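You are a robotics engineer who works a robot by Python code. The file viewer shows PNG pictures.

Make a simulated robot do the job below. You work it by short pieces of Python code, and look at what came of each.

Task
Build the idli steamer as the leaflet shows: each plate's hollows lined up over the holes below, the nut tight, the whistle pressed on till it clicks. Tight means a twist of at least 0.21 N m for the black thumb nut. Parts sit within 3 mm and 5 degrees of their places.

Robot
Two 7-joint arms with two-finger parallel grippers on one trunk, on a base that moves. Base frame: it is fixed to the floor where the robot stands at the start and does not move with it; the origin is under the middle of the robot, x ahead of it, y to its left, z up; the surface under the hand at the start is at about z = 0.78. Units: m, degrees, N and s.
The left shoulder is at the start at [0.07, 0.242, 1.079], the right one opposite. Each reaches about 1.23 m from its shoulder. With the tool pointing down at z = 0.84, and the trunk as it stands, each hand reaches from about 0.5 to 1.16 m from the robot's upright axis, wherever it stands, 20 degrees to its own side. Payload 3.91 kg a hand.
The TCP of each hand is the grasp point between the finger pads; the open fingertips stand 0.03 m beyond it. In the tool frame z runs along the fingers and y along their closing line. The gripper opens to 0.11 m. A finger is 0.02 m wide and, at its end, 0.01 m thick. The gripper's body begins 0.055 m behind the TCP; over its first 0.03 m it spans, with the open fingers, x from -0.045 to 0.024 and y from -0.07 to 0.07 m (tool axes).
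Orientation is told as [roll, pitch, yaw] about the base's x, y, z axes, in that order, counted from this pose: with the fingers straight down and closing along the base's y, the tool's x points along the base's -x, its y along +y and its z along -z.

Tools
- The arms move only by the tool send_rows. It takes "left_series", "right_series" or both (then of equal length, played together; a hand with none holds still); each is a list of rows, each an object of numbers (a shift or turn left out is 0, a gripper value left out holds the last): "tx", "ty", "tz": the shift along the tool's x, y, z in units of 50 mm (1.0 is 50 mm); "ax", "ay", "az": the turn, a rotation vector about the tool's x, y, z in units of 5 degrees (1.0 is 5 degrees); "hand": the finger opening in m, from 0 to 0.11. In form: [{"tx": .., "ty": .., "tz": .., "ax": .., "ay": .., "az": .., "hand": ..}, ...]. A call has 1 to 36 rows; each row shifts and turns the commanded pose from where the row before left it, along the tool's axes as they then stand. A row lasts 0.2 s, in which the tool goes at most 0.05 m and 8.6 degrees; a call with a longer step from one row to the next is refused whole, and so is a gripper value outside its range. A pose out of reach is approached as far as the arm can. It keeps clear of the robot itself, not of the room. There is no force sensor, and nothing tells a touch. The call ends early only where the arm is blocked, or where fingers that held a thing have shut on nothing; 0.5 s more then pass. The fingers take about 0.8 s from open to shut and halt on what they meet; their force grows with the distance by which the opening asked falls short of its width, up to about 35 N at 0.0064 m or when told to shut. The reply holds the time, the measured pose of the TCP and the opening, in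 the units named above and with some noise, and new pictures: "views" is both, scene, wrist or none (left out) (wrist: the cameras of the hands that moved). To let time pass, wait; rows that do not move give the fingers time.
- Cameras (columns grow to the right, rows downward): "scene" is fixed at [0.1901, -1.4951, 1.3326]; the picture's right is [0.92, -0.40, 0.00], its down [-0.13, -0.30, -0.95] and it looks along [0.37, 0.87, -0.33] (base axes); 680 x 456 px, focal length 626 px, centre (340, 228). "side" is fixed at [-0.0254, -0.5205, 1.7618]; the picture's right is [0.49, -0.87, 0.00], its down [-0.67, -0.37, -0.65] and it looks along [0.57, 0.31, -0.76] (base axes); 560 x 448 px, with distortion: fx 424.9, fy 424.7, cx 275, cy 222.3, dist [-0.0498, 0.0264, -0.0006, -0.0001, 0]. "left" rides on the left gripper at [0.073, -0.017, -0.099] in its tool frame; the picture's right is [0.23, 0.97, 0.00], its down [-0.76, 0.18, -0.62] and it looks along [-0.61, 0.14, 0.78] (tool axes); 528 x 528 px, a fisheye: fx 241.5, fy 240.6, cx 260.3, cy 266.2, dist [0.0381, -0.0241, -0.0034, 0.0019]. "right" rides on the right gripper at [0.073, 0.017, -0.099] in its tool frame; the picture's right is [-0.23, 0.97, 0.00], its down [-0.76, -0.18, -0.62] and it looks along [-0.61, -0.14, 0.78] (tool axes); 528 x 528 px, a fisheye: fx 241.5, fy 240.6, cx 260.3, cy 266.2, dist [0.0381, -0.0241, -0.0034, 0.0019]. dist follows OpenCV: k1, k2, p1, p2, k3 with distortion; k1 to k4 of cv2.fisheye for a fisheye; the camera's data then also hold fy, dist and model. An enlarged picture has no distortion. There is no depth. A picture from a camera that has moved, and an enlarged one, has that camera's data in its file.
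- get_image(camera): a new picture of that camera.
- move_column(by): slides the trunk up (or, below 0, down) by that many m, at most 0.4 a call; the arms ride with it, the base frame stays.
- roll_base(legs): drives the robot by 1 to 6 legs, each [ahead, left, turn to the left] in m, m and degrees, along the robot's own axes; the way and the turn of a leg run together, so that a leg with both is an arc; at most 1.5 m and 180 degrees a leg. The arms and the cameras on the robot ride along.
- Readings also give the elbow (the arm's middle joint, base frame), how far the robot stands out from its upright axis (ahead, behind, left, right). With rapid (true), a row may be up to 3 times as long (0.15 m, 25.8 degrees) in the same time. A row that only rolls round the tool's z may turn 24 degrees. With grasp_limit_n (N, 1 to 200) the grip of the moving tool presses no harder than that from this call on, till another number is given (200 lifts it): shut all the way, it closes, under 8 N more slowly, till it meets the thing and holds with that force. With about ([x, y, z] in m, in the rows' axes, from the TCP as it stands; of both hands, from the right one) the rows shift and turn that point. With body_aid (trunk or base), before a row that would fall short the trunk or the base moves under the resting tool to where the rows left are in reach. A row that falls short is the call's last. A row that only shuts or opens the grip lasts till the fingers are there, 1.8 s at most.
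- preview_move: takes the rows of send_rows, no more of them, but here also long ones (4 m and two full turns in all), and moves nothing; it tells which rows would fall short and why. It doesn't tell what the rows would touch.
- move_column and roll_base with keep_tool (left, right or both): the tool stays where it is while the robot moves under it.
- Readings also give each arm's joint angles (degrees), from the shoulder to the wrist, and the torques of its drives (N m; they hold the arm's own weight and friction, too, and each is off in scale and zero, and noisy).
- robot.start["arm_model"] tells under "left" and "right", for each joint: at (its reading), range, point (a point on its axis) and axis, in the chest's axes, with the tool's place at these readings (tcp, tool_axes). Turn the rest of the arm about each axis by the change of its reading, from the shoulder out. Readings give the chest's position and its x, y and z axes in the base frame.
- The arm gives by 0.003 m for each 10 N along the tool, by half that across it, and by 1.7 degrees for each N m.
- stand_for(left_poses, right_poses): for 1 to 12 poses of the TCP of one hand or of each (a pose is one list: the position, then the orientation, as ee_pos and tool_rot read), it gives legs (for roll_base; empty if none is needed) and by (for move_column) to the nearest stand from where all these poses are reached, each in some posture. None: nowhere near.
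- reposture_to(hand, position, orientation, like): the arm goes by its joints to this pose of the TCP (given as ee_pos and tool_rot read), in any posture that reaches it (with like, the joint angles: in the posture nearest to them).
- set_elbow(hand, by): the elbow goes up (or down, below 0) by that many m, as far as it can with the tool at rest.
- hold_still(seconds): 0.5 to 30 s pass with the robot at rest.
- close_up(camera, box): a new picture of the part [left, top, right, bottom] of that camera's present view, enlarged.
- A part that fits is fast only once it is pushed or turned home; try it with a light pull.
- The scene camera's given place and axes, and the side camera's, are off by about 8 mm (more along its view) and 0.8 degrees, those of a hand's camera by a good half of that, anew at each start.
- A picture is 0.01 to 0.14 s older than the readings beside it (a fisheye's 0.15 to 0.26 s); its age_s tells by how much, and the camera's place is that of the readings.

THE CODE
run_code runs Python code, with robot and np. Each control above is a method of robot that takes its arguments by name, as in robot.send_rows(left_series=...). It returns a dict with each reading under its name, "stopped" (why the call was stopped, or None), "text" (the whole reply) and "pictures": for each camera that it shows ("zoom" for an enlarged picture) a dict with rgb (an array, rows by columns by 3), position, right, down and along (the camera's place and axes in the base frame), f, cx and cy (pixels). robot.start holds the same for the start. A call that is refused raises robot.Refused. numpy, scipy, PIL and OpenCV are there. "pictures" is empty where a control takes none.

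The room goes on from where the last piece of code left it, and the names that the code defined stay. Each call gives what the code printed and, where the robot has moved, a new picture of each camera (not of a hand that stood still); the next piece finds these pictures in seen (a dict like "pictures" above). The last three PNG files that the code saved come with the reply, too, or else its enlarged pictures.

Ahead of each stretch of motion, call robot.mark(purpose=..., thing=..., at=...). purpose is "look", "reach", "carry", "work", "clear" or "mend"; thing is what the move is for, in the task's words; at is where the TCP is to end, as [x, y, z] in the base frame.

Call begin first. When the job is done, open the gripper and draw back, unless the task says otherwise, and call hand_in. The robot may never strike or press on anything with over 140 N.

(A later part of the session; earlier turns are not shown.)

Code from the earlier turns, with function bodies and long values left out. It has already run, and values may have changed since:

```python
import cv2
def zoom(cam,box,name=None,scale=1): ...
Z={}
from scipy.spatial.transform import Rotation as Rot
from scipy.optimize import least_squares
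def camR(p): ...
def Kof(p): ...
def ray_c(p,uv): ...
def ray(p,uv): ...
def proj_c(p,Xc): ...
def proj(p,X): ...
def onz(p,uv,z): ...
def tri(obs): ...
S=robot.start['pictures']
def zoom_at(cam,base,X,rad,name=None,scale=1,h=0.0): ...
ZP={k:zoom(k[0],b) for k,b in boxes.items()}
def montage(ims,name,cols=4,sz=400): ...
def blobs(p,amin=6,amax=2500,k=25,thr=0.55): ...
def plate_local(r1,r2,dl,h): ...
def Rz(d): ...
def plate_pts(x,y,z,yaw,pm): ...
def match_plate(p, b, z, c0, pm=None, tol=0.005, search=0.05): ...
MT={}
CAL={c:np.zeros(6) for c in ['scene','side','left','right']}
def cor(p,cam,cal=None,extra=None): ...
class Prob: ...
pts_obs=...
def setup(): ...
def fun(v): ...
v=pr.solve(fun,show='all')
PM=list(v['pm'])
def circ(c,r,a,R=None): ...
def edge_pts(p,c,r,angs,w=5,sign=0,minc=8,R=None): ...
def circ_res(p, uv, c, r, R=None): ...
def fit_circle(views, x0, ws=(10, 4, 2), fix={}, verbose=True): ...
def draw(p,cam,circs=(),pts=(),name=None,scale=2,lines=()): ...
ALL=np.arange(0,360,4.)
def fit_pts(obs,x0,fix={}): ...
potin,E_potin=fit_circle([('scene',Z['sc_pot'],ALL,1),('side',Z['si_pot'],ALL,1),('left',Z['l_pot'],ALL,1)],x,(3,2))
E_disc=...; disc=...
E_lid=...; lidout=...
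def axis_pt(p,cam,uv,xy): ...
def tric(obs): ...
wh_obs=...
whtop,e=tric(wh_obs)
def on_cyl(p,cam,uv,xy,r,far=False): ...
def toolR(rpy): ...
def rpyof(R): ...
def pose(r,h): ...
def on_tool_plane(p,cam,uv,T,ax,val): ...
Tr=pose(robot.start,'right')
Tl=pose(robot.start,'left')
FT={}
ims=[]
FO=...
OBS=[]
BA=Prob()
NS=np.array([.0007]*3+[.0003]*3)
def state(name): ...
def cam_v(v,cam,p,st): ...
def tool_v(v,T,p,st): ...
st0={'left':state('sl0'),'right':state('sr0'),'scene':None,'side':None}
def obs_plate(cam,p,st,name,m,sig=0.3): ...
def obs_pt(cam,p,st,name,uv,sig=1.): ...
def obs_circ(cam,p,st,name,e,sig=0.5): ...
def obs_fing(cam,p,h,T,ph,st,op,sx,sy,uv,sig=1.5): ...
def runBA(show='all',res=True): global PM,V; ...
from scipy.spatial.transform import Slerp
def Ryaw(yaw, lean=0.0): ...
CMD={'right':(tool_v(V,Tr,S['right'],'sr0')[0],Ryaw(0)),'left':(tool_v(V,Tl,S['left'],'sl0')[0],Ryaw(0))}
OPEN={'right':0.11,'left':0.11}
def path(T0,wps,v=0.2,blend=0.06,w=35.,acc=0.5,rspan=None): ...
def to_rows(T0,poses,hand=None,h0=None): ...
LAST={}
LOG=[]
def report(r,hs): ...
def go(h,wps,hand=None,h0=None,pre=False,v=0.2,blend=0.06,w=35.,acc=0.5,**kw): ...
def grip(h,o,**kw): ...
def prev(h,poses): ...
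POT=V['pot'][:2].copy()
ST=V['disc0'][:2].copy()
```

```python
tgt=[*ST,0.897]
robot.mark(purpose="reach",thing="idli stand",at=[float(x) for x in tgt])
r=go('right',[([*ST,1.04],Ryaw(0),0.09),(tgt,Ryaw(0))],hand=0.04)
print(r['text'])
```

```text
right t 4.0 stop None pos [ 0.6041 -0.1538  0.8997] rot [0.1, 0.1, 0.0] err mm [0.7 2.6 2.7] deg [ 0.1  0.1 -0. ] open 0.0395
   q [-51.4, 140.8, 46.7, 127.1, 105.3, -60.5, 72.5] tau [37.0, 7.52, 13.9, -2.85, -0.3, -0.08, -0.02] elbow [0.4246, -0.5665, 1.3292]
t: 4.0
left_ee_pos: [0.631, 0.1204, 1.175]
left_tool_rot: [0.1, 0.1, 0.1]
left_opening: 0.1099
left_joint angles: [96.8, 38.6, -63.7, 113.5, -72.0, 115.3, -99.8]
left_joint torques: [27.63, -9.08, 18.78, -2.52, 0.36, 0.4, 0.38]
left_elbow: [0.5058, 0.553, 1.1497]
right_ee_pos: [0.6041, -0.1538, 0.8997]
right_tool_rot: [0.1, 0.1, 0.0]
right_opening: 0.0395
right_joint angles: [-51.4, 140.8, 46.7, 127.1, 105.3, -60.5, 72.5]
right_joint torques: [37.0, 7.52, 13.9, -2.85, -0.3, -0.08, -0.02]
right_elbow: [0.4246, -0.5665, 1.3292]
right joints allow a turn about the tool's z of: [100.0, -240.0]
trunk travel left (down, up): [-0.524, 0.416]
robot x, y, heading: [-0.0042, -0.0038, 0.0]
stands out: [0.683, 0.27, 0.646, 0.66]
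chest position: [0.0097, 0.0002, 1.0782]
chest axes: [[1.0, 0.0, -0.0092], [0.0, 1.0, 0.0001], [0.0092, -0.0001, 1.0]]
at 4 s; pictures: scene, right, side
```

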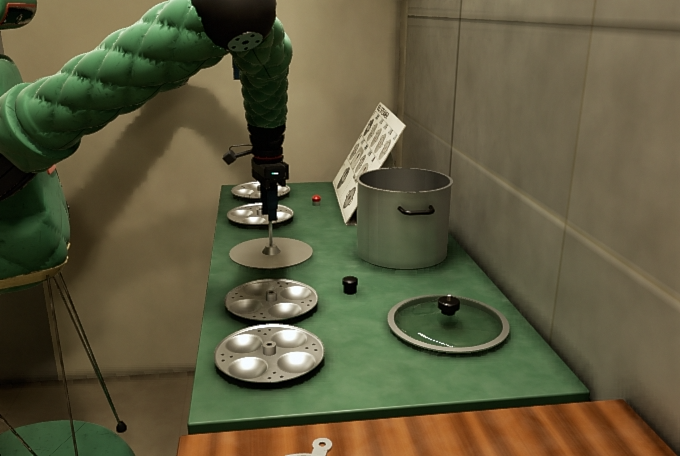

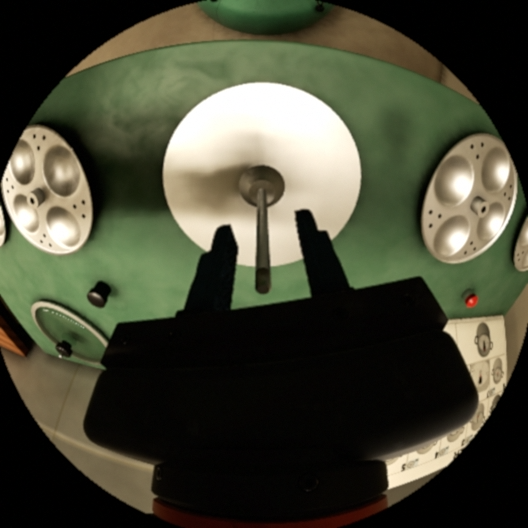

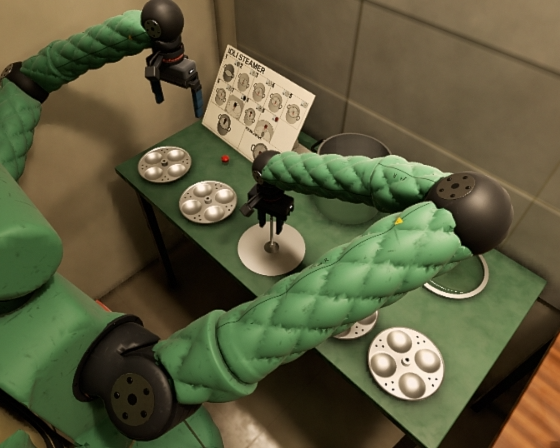

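```python
def mount(h):
    s=1 if h=='right' else -1
    rt=np.array([-s*0.2275,0.9738,0]);al=np.array([-0.6075,-s*0.1419,0.7816]);al/=np.linalg.norm(al);rt-=al*(al@rt);rt/=np.linalg.norm(rt)
    return np.array([0.073,s*0.017,-0.099]),np.array([rt,np.cross(al,rt),al]).T
# true camera in the true tool frame (from the bundle at the start)
MNT={}
for h,T,st in(('right',Tr,'sr0'),('left',Tl,'sl0')):
    t=tool_v(V,T,S[h],st);q=cam_v(V,h,S[h],st);MNT[h]=(t[1].T@(q['position']-t[0]),t[1].T@camR(q))
def cam_at(p,h,T):
    q=dict(p);q['position']=T[0]+T[1]@MNT[h][0];q['right'],q['down'],q['along']=(T[1]@MNT[h][1]).T;return q
def match_pts(q,X,tol=12,**kw):
    b=blobs(q,**kw)
    if len(b)==0: return []
    b=b[:,:2]+.5;u=proj(q,X);best=None
    D=b[None]-u[:,None]
    for i in range(len(u)):
        for j in range(len(b)):
            if np.linalg.norm(D[i,j])>tol: continue
            e=np.linalg.norm(D-D[i,j],axis=2).min(1);s=np.minimum(e,6).sum()
            if best is None or s<best[0]: best=(s,D[i,j])
    if best is None: return []
    e=np.linalg.norm(D-best[1],axis=2)
    return [(i,b[e[i].argmin()]) for i in range(len(u)) if e[i].min()<6]
def PX(n): return plate_pts(V[n][0],V[n][1],V['z'][0],V[n][2],PM)
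def bump(T,x): return T[0]+x[:3],Rot.from_rotvec(x[3:6]).as_matrix()@T[1]
def localize(h,T,ptsobs=(),circobs=(),sig=(.002,.003)):
    def F(x):
        t=bump(T,x);o=[x[:3]/sig[0],x[3:]/sig[1]]
        for p,X,uv in ptsobs: o.append(((proj(cam_at(p,h,t),X)-uv)/.4).ravel())
        for p,c,e in circobs: o.append(circ_res(cam_at(p,h,t),e,np.array(c[:3]),c[3])/.8)
        return np.concatenate(o)
    s=least_squares(F,np.zeros(6),x_scale=1e-3,loss='soft_l1');t=bump(T,s.x)
    print('loc',t[0],rpyof(t[1]).round(2),'d mm',(s.x[:3]*1e3).round(2),'sd',(np.sqrt(np.diag(np.linalg.inv(s.jac.T@s.jac)))*1e3).round(2),'rms',np.sqrt((s.fun**2).mean()).round(2));return t
T=pose(r,'right');p=seen['right'];print(T[1].T@(p['position']-T[0]))
po=[]
for n,box in(('C',[425,170,490,260]),('B',[25,165,95,255])):
    z=zoom('right',box);m=match_pts(cam_at(z,'right',T),PX(n));print(n,len(m),z['f'])
    if m: po.append((z,PX(n)[[i for i,_ in m]],np.array([u for _,u in m])))
z=zoom('right',[160,78,364,270]);e=edge_pts(cam_at(z,'right',T),V['disc0'][:3],V['disc0'][3],np.arange(60,300,4.),5,-1)
t1=localize('right',T,po,[(z,V['disc0'],e)])
e2=edge_pts(cam_at(p,'right',T),V['disc0'][:3],V['disc0'][3],np.arange(60,300,4.),4,-1)
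localize('right',T,[],[(p,V['disc0'],e2)]);localize('right',T,[],[(p,V['disc0'],e2-.5)])
print(t1[1].T@(V['rodtop']-t1[0]))
draw(cam_at(z,'right',t1),None,[V['disc0']],[V['rodtop']],'a.png',1.5)
z=zoom('scene',[240,175,300,235]);draw(z,'scene',pts=[t1[0]+t1[1]@[sx*.0097,-.021,.03] for sx in(1,-1)],name='b.png',scale=1);
```

```text
[ 0.0722  0.0155 -0.0973]
C 7 753.6
B 7 663.1
loc [ 0.6029 -0.1546  0.8989] [0.18 0.08 0.03] d mm [-1.16 -0.79 -0.78] sd [0.12 0.08 0.04 0.34 1.03 0.14] rms 0.21
loc [ 0.6031 -0.1543  0.8985] [ 0.09  0.11 -0.  ] d mm [-0.96 -0.48 -1.22] sd [0.41 0.44 0.36 2.83 2.92 3.  ] rms 0.16
loc [ 0.6037 -0.1539  0.8987] [ 0.1  0.1 -0. ] d mm [-0.41 -0.1  -0.99] sd [0.41 0.44 0.36 2.82 2.91 3.  ] rms 0.14
[-0.0003 -0.0016 -0.0246]
at 4 s; pictures: a.png, b.png
```

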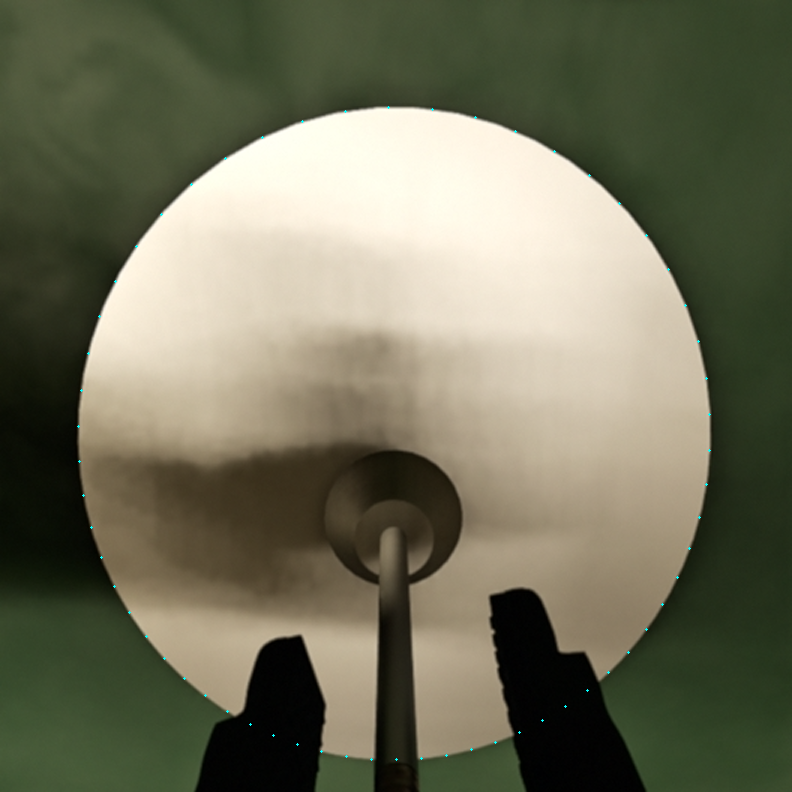

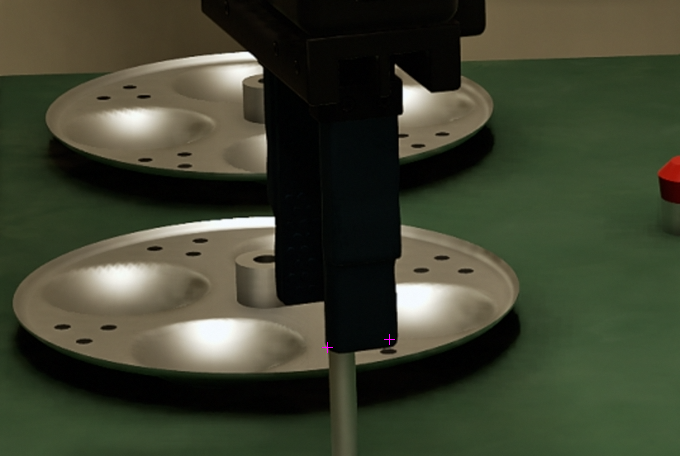

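```python
CMD['right']=t1
r=go('right',[([*ST,0.8985],Ryaw(0))],hand=0.03)
r=grip('right',0.0)
if r['right_opening']>0.003:
    tgt=[*POT,1.095]
    robot.mark(purpose="carry",thing="idli stand",at=[float(POT[0]),float(POT[1]),0.903])
    u=(POT-ST)/np.linalg.norm(POT-ST)
    r=go('right',[([*ST,0.96],Ryaw(0),0.04),([*(ST+0.03*u),1.12],Ryaw(0),0.08),([*(POT-0.02*u),1.115],Ryaw(0),0.04),(tgt,Ryaw(0))],v=0.18,acc=0.35)
```

```text
right t 4.8 stop None pos [ 0.604  -0.157   0.8995] rot [0.0, -0.1, 0.2] err mm [ 0.6 -0.6  1. ] deg [ 0.  -0.1  0.2] open 0.0296
   q [-51.1, 140.6, 46.5, 127.3, 104.8, -60.4, 72.7] tau [37.48, 7.6, 13.2, -2.83, -0.28, 0.05, 0.07] elbow [0.4289, -0.564, 1.33]
right t 5.5 stop None pos [ 0.6041 -0.1567  0.899 ] rot [0.0, -0.1, 0.1] err mm [ 0.7 -0.3  0.5] deg [ 0.  -0.1  0.1] open 0.0077
   q [-51.2, 140.6, 46.5, 127.2, 104.9, -60.4, 72.7] tau [37.84, 5.8, 13.31, -2.0, -0.76, -0.15, 0.44] elbow [0.4256, -0.5655, 1.3311]
right t 9.9 stop None pos [ 0.8875 -0.2676  1.0968] rot [0.0, -0.1, 0.2] err mm [-0.2  1.8  1.8] deg [ 0.  -0.1  0.2] open 0.0078
   q [-52.6, 144.8, 53.3, 82.4, 121.0, -82.1, 35.3] tau [51.46, 7.65, 16.68, -7.9, -0.48, 0.2, 0.12] elbow [0.4466, -0.5307, 1.3399]
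at 10 s; pictures: scene, right, side
```

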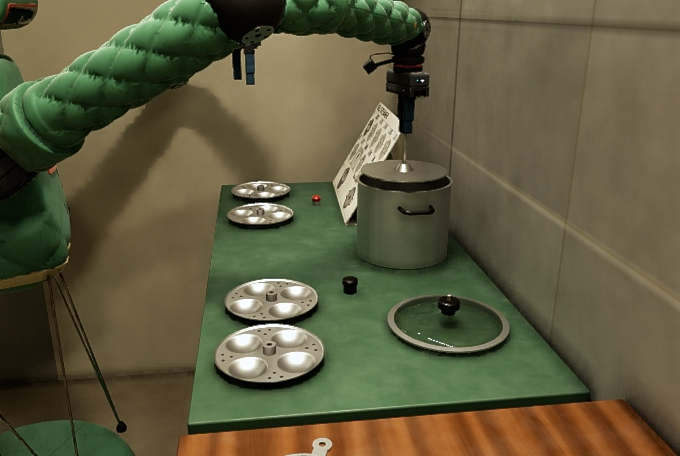

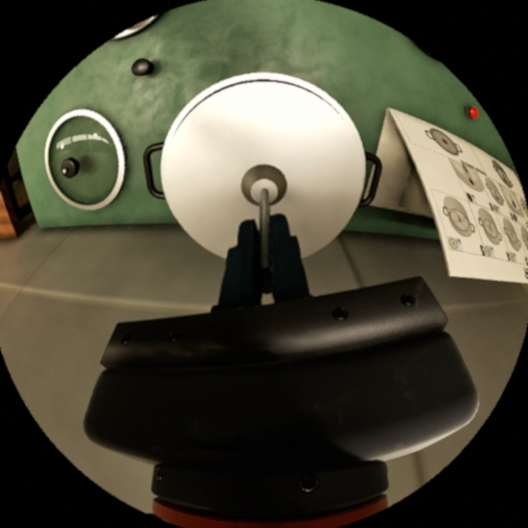

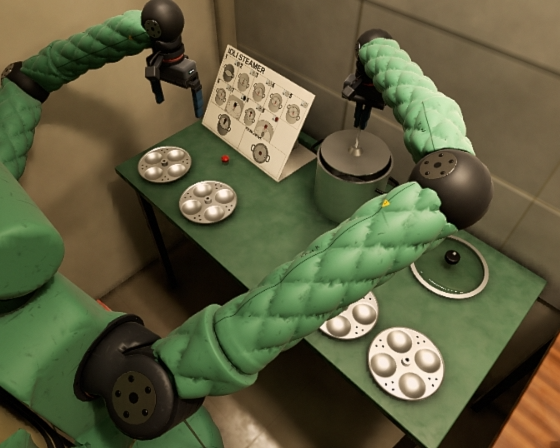

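```python
T=pose(r,'right')
zs=zoom('scene',[345,145,465,225]);zi=zoom('side',[305,120,405,200]);zr=zoom('right',[138,66,388,270])
def fit_tilted(views,c0,r,ws=(8,4,2)):
    x=np.r_[c0,0,0];ps=[cor(p,c) if c else p for c,p,_,_ in views]
    RR=lambda x:Rot.from_rotvec([x[3],x[4],0]).as_matrix()
    for w in ws:
        E=[edge_pts(p,x[:3],r,vv[2],w,vv[3],R=RR(x)) for p,vv in zip(ps,views)]
        s=least_squares(lambda x:np.concatenate([circ_res(p,e,x[:3],r,RR(x)) for p,e in zip(ps,E)]),x,loss='cauchy',f_scale=max(.5,w/5),x_scale=1e-3);x=s.x
    print('centre',x[:3],'tilt',np.degrees(x[3:]).round(2),[len(e) for e in E],np.median(abs(s.fun)).round(2));return x[:3],RR(x)
c,Rd=fit_tilted([('scene',zs,ALL,0),('side',zi,ALL,0)],T[0]+[0,0,V['disc0'][2]-0.8985],V['disc0'][3])
print('offset mm',(c[:2]-POT)*1e3)
q=cam_at(zr,'right',T);e=edge_pts(q,V['pot'][:3],0.1089,np.arange(120,220,3.),6,-1)
zl=zoom('right',[42,105,130,212]);el=edge_pts(cam_at(zl,'right',T),V['lid0'][:3],V['lid0'][3],ALL,5,-1)
t2=localize('right',T,[],[(zr,[*V['pot'][:3],0.1089],e),(zl,V['lid0'],el)])
q=cam_at(zr,'right',t2);fit_tilted([(None,q,ALL,-1)],c,V['disc0'][3],(3,2))
draw(zs,'scene',[[*c,V['disc0'][3],Rd],V['pot']],name='a.png',scale=1.5);draw(q,None,[[*c,V['disc0'][3],Rd],V['pot']],name='b.png')
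h1=zoom('right',[130,135,180,205]);h2=zoom('right',[350,145,395,215]);montage([h1['rgb'],h2['rgb']],'c.png',2,528)
```

```text
centre [ 0.8869 -0.2672  0.9811] tilt [-0.01  0.01] [75, 69] 0.15
offset mm [-0.8402  2.1692]
loc [ 0.8858 -0.2688  1.0945] [ 0.05 -0.17  0.11] d mm [-1.73 -1.18 -2.35] sd [0.24 0.25 0.65 1.21 1.5  0.86] rms 0.31
centre [ 0.8862 -0.2686  0.9807] tilt [0.05 0.07] [58] 0.16
at 10 s; pictures: a.png, b.png, c.png
```

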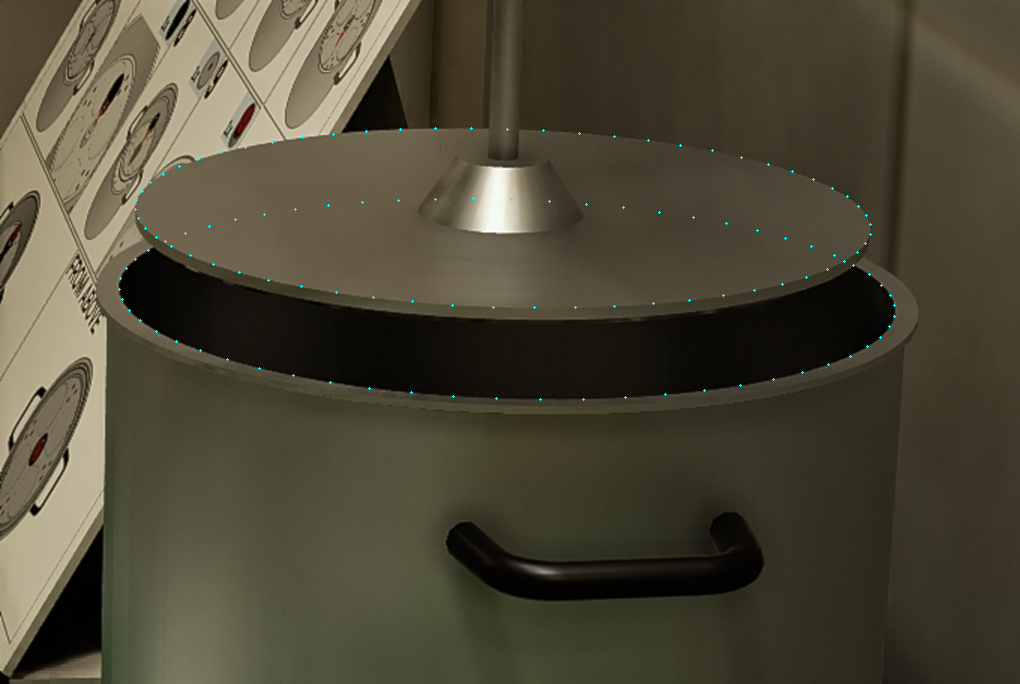

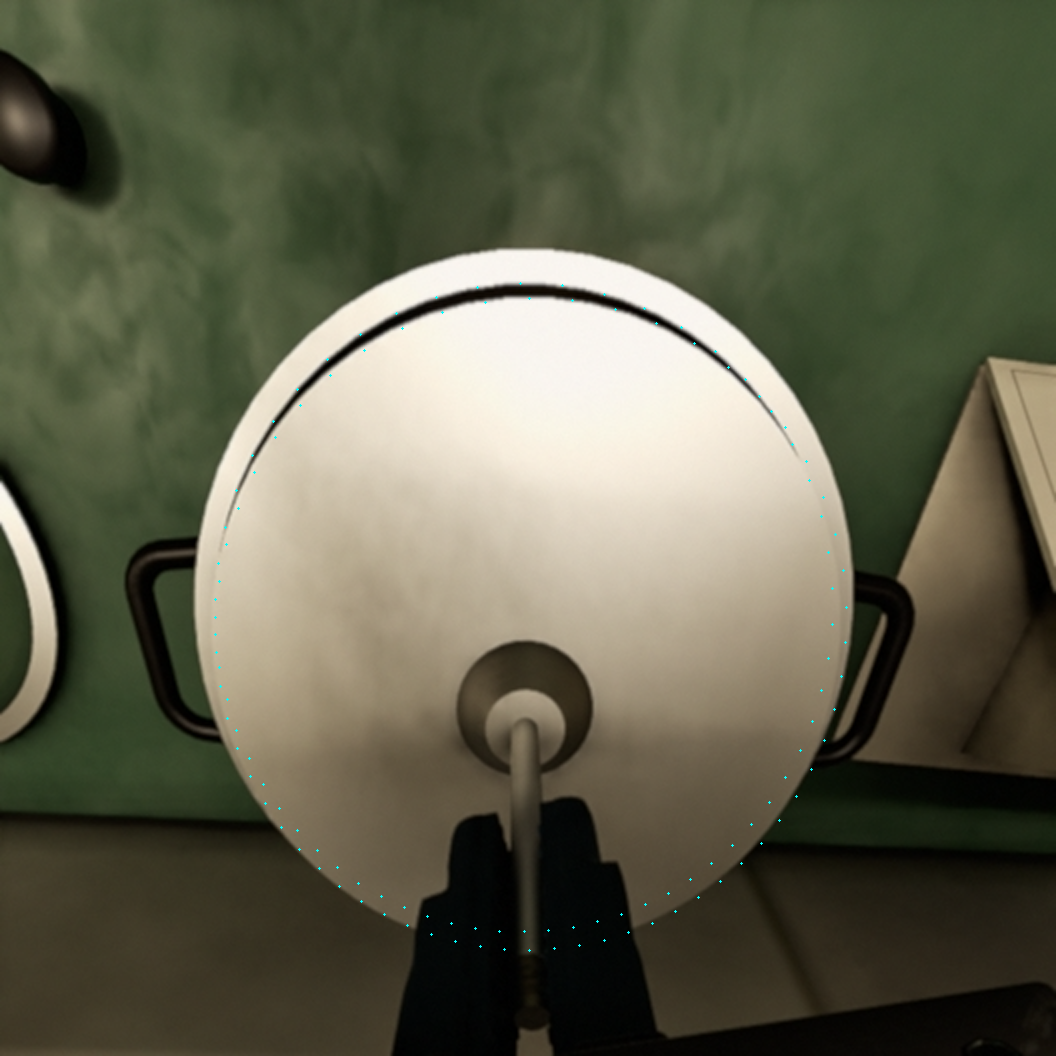

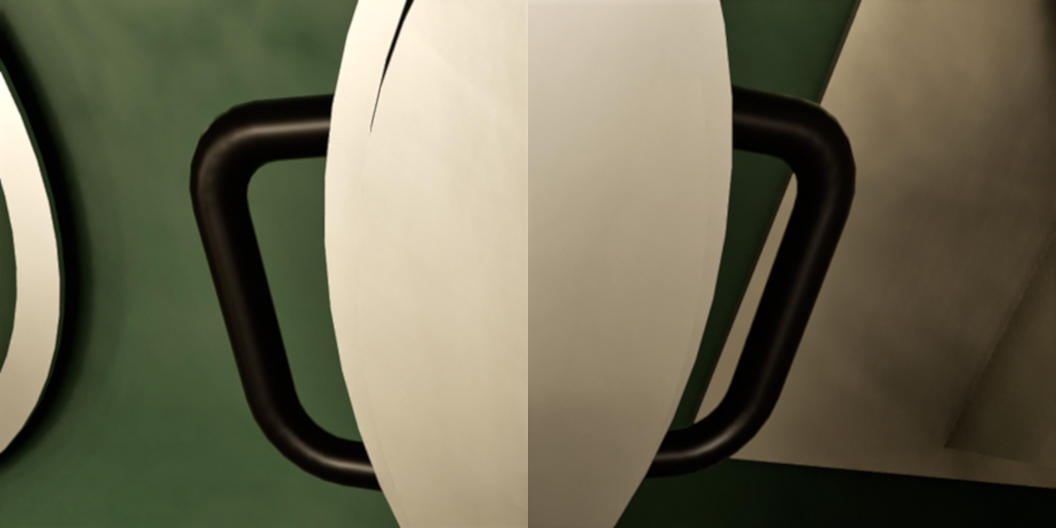

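```python
a=onz(cam_at(h1,'right',t2),[[224,220],[265,380],[320,127],[365,464]],0.923);b=onz(cam_at(h2,'right',t2),[[292,220],[234,380],[217,120],[142,453]],0.923)
ang=lambda d:np.degrees(np.arctan2(d[1],d[0]))
print(ang(a[1]-a[0]),ang(b[1]-b[0]),ang(b[2]-a[2])-90,ang(b[3]-a[3])-90)
CMD['right']=(np.array([POT[0]-0.0010,POT[1]+0.0017,1.0947]),Ryaw(0))
r=go('right',[([*POT,1.08],Ryaw(0),0.01),([*POT,0.911],Ryaw(0))],v=0.12,acc=0.25)
T=pose(r,'right');zr=zoom('right',[160,78,364,270],'a.png',2)
```

```text
-16.14195378164269 -14.994575504636645 -15.447357747625247 -15.328625426164862
right t 12.4 stop None pos [ 0.8873 -0.2722  0.9128] rot [0.0, -0.1, 0.2] err mm [-0.4 -2.8  1.8] deg [ 0.  -0.1  0.2] open 0.0078
   q [-61.8, 144.0, 49.1, 87.0, 114.8, -69.1, 38.3] tau [53.89, 5.14, 17.55, -6.21, -0.35, -0.09, -0.02] elbow [0.4805, -0.5354, 1.2715]
at 12 s; pictures: scene, right, side, a.png
```

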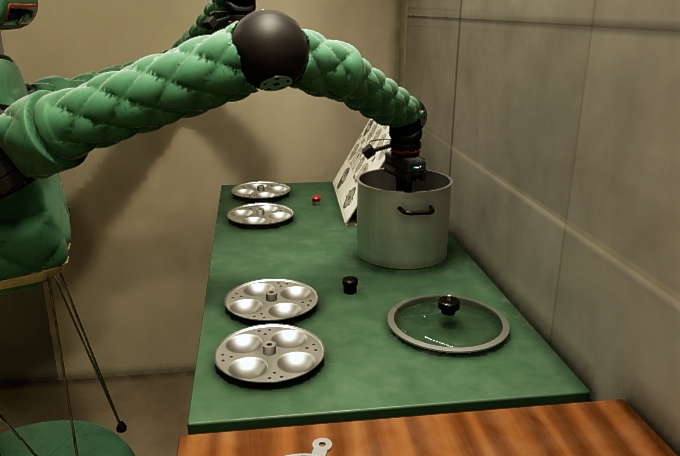

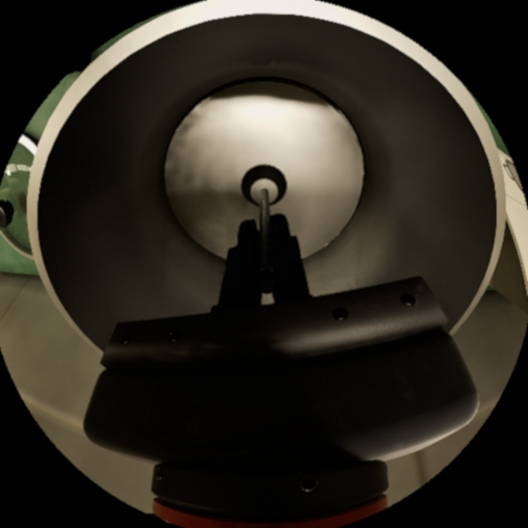

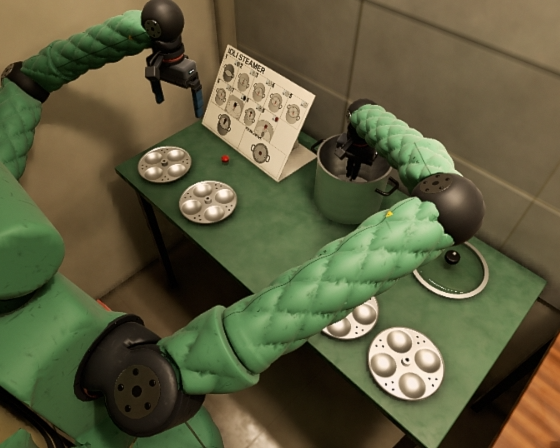

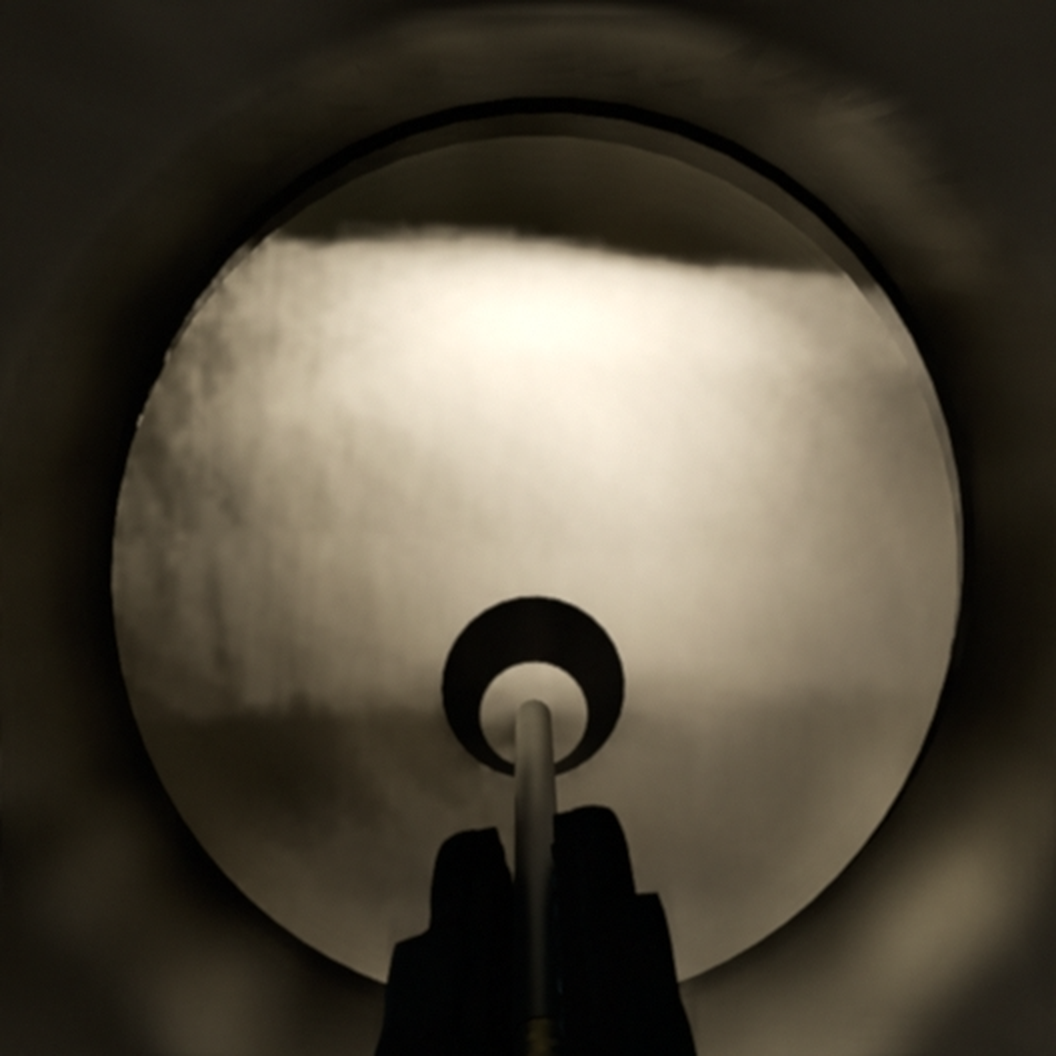

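```python
def loc_rim(h,T,p=None,angs=None,extra_pts=(),outer=True):
    p=p or robot.get_image(camera=h)['pictures'][h]
    cd=T[1][:,0];a0=np.degrees(np.arctan2(cd[1],cd[0]))
    angs=a0+np.arange(-115,116,1.5) if angs is None else angs
    t=T
    for w in(7,3):
        q=cam_at(p,h,t);e=edge_pts(q,V['pot'][:3],V['pot'][3],angs,w,1,minc=12)
        co=[(p,V['pot'],e)]
        if outer: co.append((p,[*V['pot'][:3],0.1089],edge_pts(q,V['pot'][:3],0.1089,angs,w,-1,minc=12)))
        co=[(a,b,e[np.linalg.norm(e-[p['cx'],p['cy']],axis=1)<255] if p.get('model') else e) for a,b,e in co]
        t=localize(h,T,extra_pts,co)
    return t
t3=loc_rim('right',T,seen['right'])
q=cam_at(zr,'right',t3)
c,Rd=fit_tilted([(None,q,np.arange(200,340,3.),-1)],t3[0]+[0,0,-0.1137],V['disc0'][3],(3,2))
x,_=fit_circle([(None,q,np.arange(60,300,6.),1)],[*t3[0][:2],t3[0][2]-0.1137,0.022],(3,2),fix={2:t3[0][2]-0.1137});print((x[:2]-POT)*1e3)
q2=dict(q);q2['rgb']=(255*(q['rgb']/255.)**0.4).astype(np.uint8)
for uv in ([545,97],[545,113]):
    print([np.linalg.norm(onz(q,np.array(uv)/2,z)[0,:2]-POT) for z in(0.782,0.785,0.788,0.791)])
zi=zoom('side',[330,135,390,195]);draw(zi,'side',pts=[t3[0]+t3[1]@[.0097,sy*.0047,.03] for sy in(1,-1)]+[t3[0]+[0,0,.025]],name='a.png',scale=2);
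print(r['text'])
```

```text
loc [ 0.8859 -0.2706  0.9136] [ 0.   -0.15  0.2 ] d mm [-1.4   1.56  0.83] sd [0.06 0.12 0.06 1.4  1.99 3.  ] rms 0.32
loc [ 0.8859 -0.2706  0.9136] [-0.03 -0.18  0.2 ] d mm [-1.43  1.61  0.84] sd [0.06 0.11 0.07 1.35 2.03 3.  ] rms 0.32
centre [ 0.8857 -0.2751  0.7917] tilt [ 0.51 -4.38] [42] 0.03
[ 0.8863 -0.2707  0.7999  0.0217] [(40, 0.05)]
[-1.3548 -1.2894]
[np.float64(0.10447742899082692), np.float64(0.1041708879950093), np.float64(0.10386437088988754), np.float64(0.1035578778876014)]
[np.float64(0.10236292602744117), np.float64(0.10208312935471249), np.float64(0.10180335737317975), np.float64(0.10152361028696996)]
t: 12.4
left_ee_pos: [0.6311, 0.1199, 1.175]
left_tool_rot: [0.1, 0.1, 0.0]
left_opening: 0.1099
left_joint angles: [96.9, 38.6, -63.6, 113.7, -71.8, 115.3, -99.6]
left_joint torques: [27.7, -9.49, 17.71, -2.85, 0.23, 0.41, 0.6]
left_elbow: [0.5058, 0.553, 1.1497]
right_ee_pos: [0.8873, -0.2722, 0.9128]
right_tool_rot: [0.0, -0.1, 0.2]
right_opening: 0.0078
right_joint angles: [-61.8, 144.0, 49.1, 87.0, 114.8, -69.1, 38.3]
right_joint torques: [53.89, 5.14, 17.55, -6.21, -0.35, -0.09, -0.02]
right_elbow: [0.4805, -0.5354, 1.2715]
right joints allow a turn about the tool's z of: [130.0, -210.0]
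trunk travel left (down, up): [-0.524, 0.416]
robot x, y, heading: [-0.0042, -0.0038, 0.0]
stands out: [0.952, 0.27, 0.646, 0.639]
chest position: [0.0119, -0.0006, 1.0771]
chest axes: [[0.9999, 0.0, -0.0109], [0.0, 1.0, 0.0006], [0.0109, -0.0006, 0.9999]]
at 12 s; pictures: a.png
```

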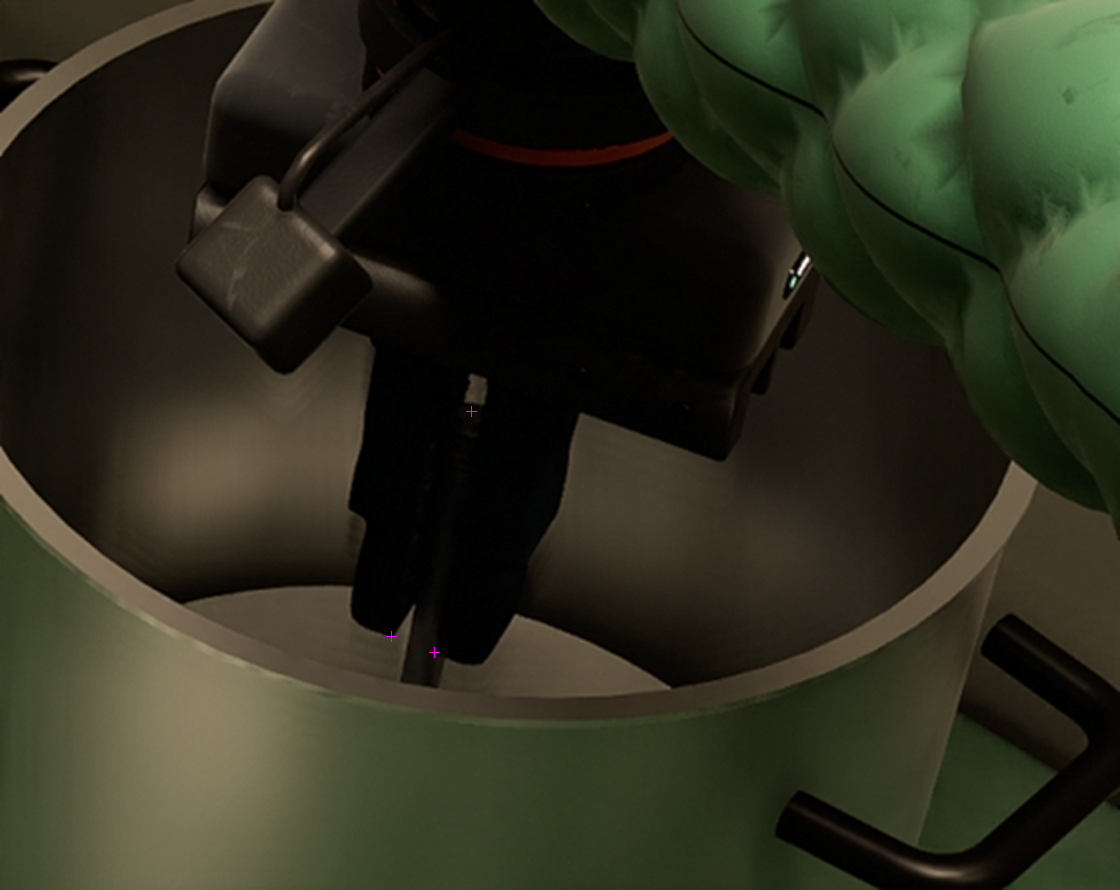

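```python
CMD['right']=(np.array([POT[0]-0.0012,POT[1]-0.0016,0.9133]),Ryaw(0))
r=go('right',[([*POT,0.909],Ryaw(0),0.002),([*POT,0.9025],Ryaw(0))],v=0.02,acc=0.1)
T=pose(r,'right');t4=loc_rim('right',T)
zr=zoom('right',[160,78,364,270]);q=cam_at(zr,'right',t4)
x,_=fit_circle([(None,q,np.arange(60,300,6.),1)],[*t4[0][:2],t4[0][2]-0.1137,0.0217],(3,2),fix={3:0.0217});print((x[:2]-POT)*1e3)
```

```text
right t 13.5 stop None pos [ 0.8872 -0.2702  0.9047] rot [0.0, -0.1, 0.1] err mm [-0.5 -0.8  2.2] deg [ 0.  -0.1  0.1] open 0.0078
   q [-62.4, 144.3, 48.9, 86.8, 114.6, -68.5, 38.4] tau [46.55, 6.04, 14.8, -4.4, -0.23, 0.07, 0.04] elbow [0.4862, -0.5351, 1.2677]
loc [ 0.8868 -0.2695  0.905 ] [-0.04 -0.25  0.1 ] d mm [-0.37  0.74  0.27] sd [0.28 0.24 0.06 1.88 3.31 3.  ] rms 0.33
loc [ 0.8869 -0.2695  0.905 ] [-0.04 -0.22  0.1 ] d mm [-0.27  0.74  0.29] sd [0.28 0.25 0.06 1.9  3.1  3.  ] rms 0.31
[ 0.8874 -0.2696  0.7914  0.0217] [(40, 0.02)]
[-0.2614 -0.193 ]
at 14 s; pictures: scene, right, side, 094_zoom.png
```

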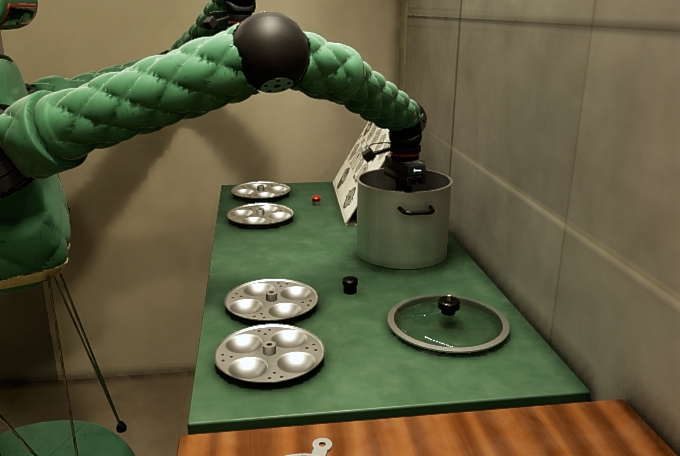

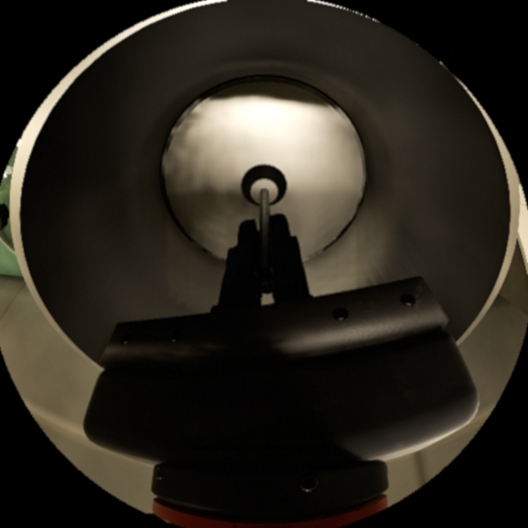

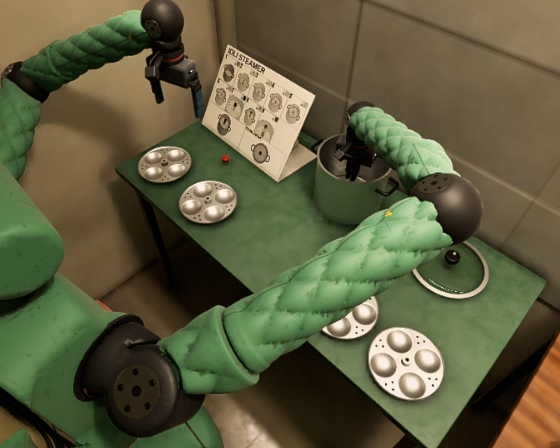

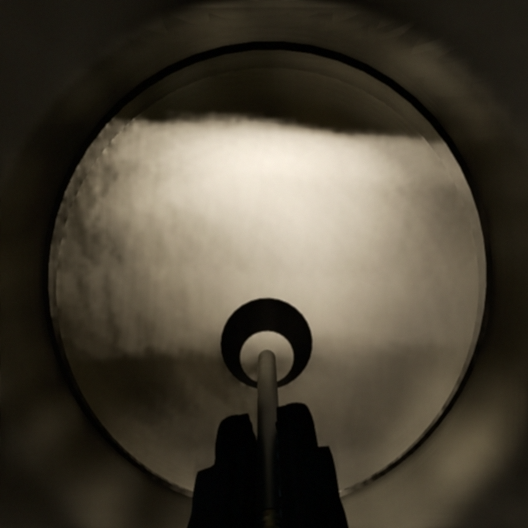

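```python
HAX=-15.4
B=V['B'][:2];yawB=-12.
tgt=[*B,0.875]
robot.mark(purpose="clear",thing="idli stand",at=[float(x) for x in tgt])
r=grip('right',0.045)
CMD['right']=(np.array([0.887,-0.2696,0.904]),Ryaw(0))
r=go('right',[([0.887,-0.2696,1.06],Ryaw(0),0.05),([0.66,-0.36,1.04],Ryaw(yawB*.6),0.1),([*B,0.96],Ryaw(yawB),0.06),(tgt,Ryaw(yawB))],v=0.22)
zi=zoom('side',[335,150,375,182],'a.png',1.5)
```

```text
right t 14.5 stop None pos [ 0.8881 -0.2702  0.9025] rot [0.0, -0.1, 0.1] err mm [ 0.4 -0.8  0. ] deg [ 0.  -0.1  0.1] open 0.0445
   q [-62.5, 144.3, 48.9, 86.8, 114.6, -68.4, 38.5] tau [49.84, 5.28, 15.28, -5.29, -0.57, 0.0, 0.05] elbow [0.4829, -0.5344, 1.2678]
right t 18.3 stop None pos [ 0.5236 -0.4161  0.8732] rot [-0.3, -0.1, -12.1] err mm [ 1.  -0.7 -1.8] deg [-0.31 -0.04 -0.1 ] open 0.0445
   q [-37.9, 101.8, 32.4, 133.9, 91.8, -79.2, 62.7] tau [20.72, 27.4, 14.58, 2.04, -0.45, 0.09, 0.08] elbow [0.1776, -0.7663, 1.1623]
at 18 s; pictures: scene, right, side, a.png
```

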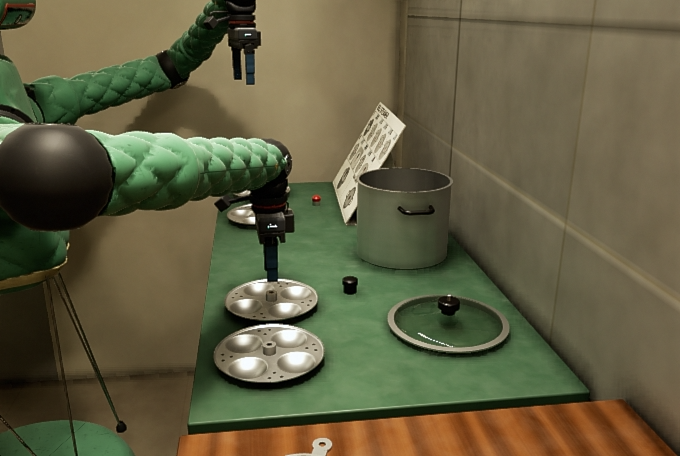

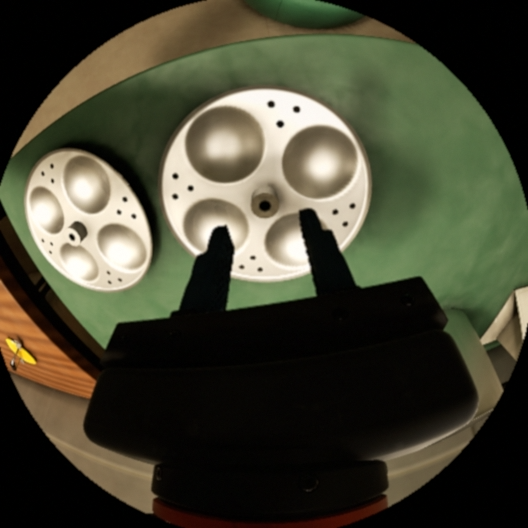

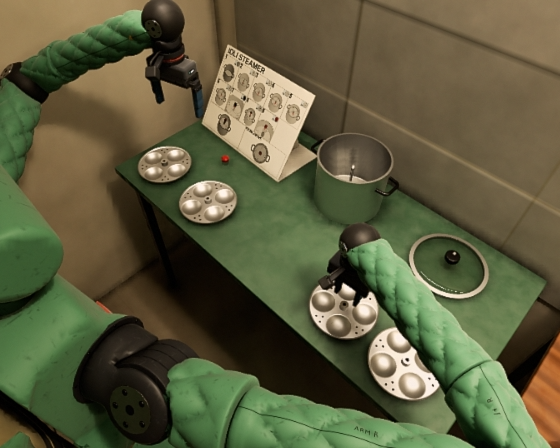

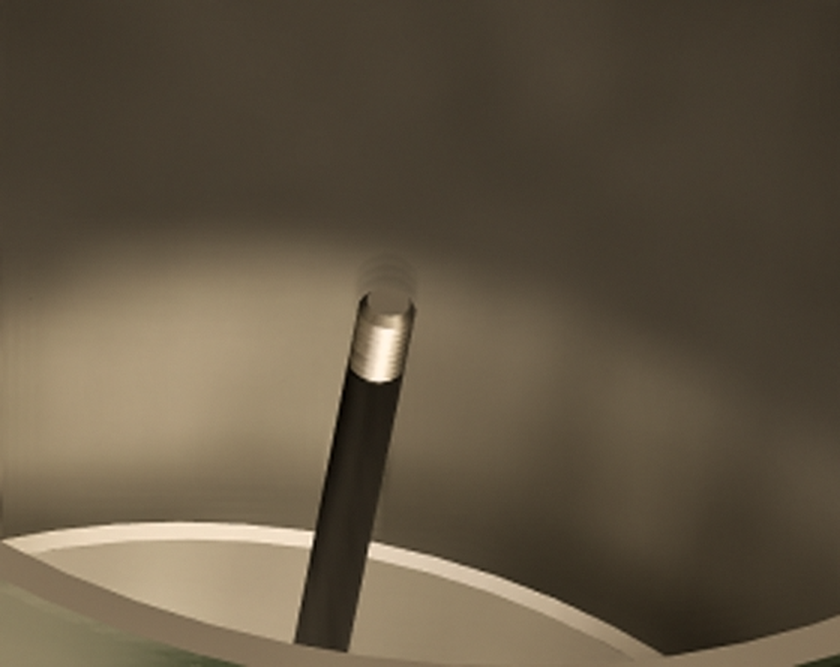

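```python
print(onz(cor(zi,'side'),np.array([389,301])/1.5,0.930))
def plate_obs_from(h,T,X,pad=12,k=35,maxang=68):
    # zoom on the holes X with the hand camera, return [(pic,X,uv)]
    base=cam_at(S[h],h,T);u=proj(base,X)
    Xc=(X-base['position'])@camR(base);th=np.degrees(np.arctan2(np.hypot(Xc[:,0],Xc[:,1]),Xc[:,2]));u=u[th<maxang]
    z=zoom(h,np.clip([u[:,0].min()-pad,u[:,1].min()-pad,u[:,0].max()+pad,u[:,1].max()+pad],0,528))
    m=match_pts(cam_at(z,h,T),X,tol=25,k=k)
    idx=[i for i,_ in m];print('matched',len(m),'f',z['f'])
    return z,idx,np.array([u for _,u in m])
def loc_plates(h,T,names):
    po=[]
    for n in names:
        z,idx,uv=plate_obs_from(h,T,PX(n))
        if len(idx)>=4: po.append((z,PX(n)[idx],uv))
    return localize(h,T,po)
tl=loc_plates('left',pose(r,'left'),'CD')
tr=loc_plates('right',pose(r,'right'),'AB')
u=proj(cam_at(S['left'],'left',tl),[*POT,0.93])[0];zl=zoom('left',[u[0]-7,u[1]-7,u[0]+7,u[1]+7],'a.png',1.5)
print(proj(cam_at(zl,'left',tl),[*POT,0.93])*1.5)
print('leaflet',tric([('scene',S['scene'],[405,125]),('side',S['side'],[315,96])]),tric([('scene',S['scene'],[346,224]),('side',S['side'],[278,181])]),tric([('scene',S['scene'],[381,102]),('side',S['side'],[228,44])]))
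```

```text
[[ 0.8875 -0.2694  0.93  ]]
matched 13 f 989.7
matched 13 f 1205.7
loc [0.6296 0.1188 1.1743] [0.15 0.15 0.03] d mm [ 0.18 -0.99 -0.68] sd [0.55 0.42 0.27 1.06 1.45 0.28] rms 0.15
matched 13 f 497.9
matched 13 f 489.2
loc [ 0.5235 -0.4157  0.8729] [ -0.35  -0.09 -12.11] d mm [-0.12  0.35 -0.3 ] sd [0.09 0.07 0.11 0.63 0.84 0.26] rms 0.18
[[424.2017 406.2822]]
leaflet (array([ 0.9849, -0.0886,  1.0454]), [1.1, 1.1]) (array([ 0.8466, -0.0416,  0.7854]), [0.9, 0.9]) (array([1.1212, 0.3115, 1.0439]), [0.2, 0.2])
at 18 s; pictures: a.png
```

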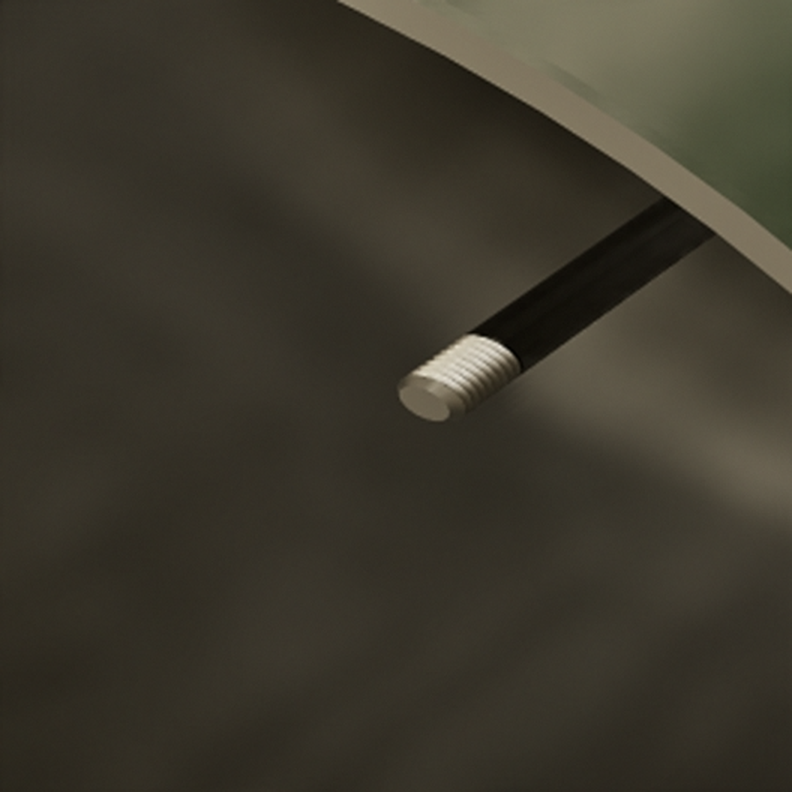

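```python
ROD=np.array([0.8875,-0.2694,0.930])
G1=np.array([0.003,0,0.024]);yawC=-18.
RC=Ryaw(yawC,20);gC=np.array([*V['C'][:2],0.8044])-RC@G1
CMD['left']=tl
robot.mark(purpose="reach",thing="first idli plate",at=[float(x) for x in gC])
r=go('left',[(gC+[0,0,0.12],RC,0.08),(gC+[0,0,0.018],RC)],hand=0.045)
tl=loc_plates('left',pose(r,'left'),'CD')
```

```text
left t 21.6 stop None pos [0.6668 0.096  0.8462] rot [0.2, 19.9, -18.1] err mm [ 2.4 -0.3  2.3] deg [ 0.15 -0.15 -0.17] open 0.0452
   q [90.0, 36.9, -95.2, 108.1, -76.1, 96.9, -126.5] tau [31.24, -7.44, 20.65, 1.72, 0.61, 0.42, 0.3] elbow [0.528, 0.5396, 1.0728]
matched 11 f 465.7
matched 13 f 514.9
loc [0.6653 0.0962 0.8442] [  0.18  19.99 -18.09] d mm [-1.49  0.17 -1.95] sd [0.06 0.05 0.1  0.43 0.71 0.22] rms 0.23
at 22 s; pictures: scene, left, side, 106_zoom.png, 107_zoom.png
```

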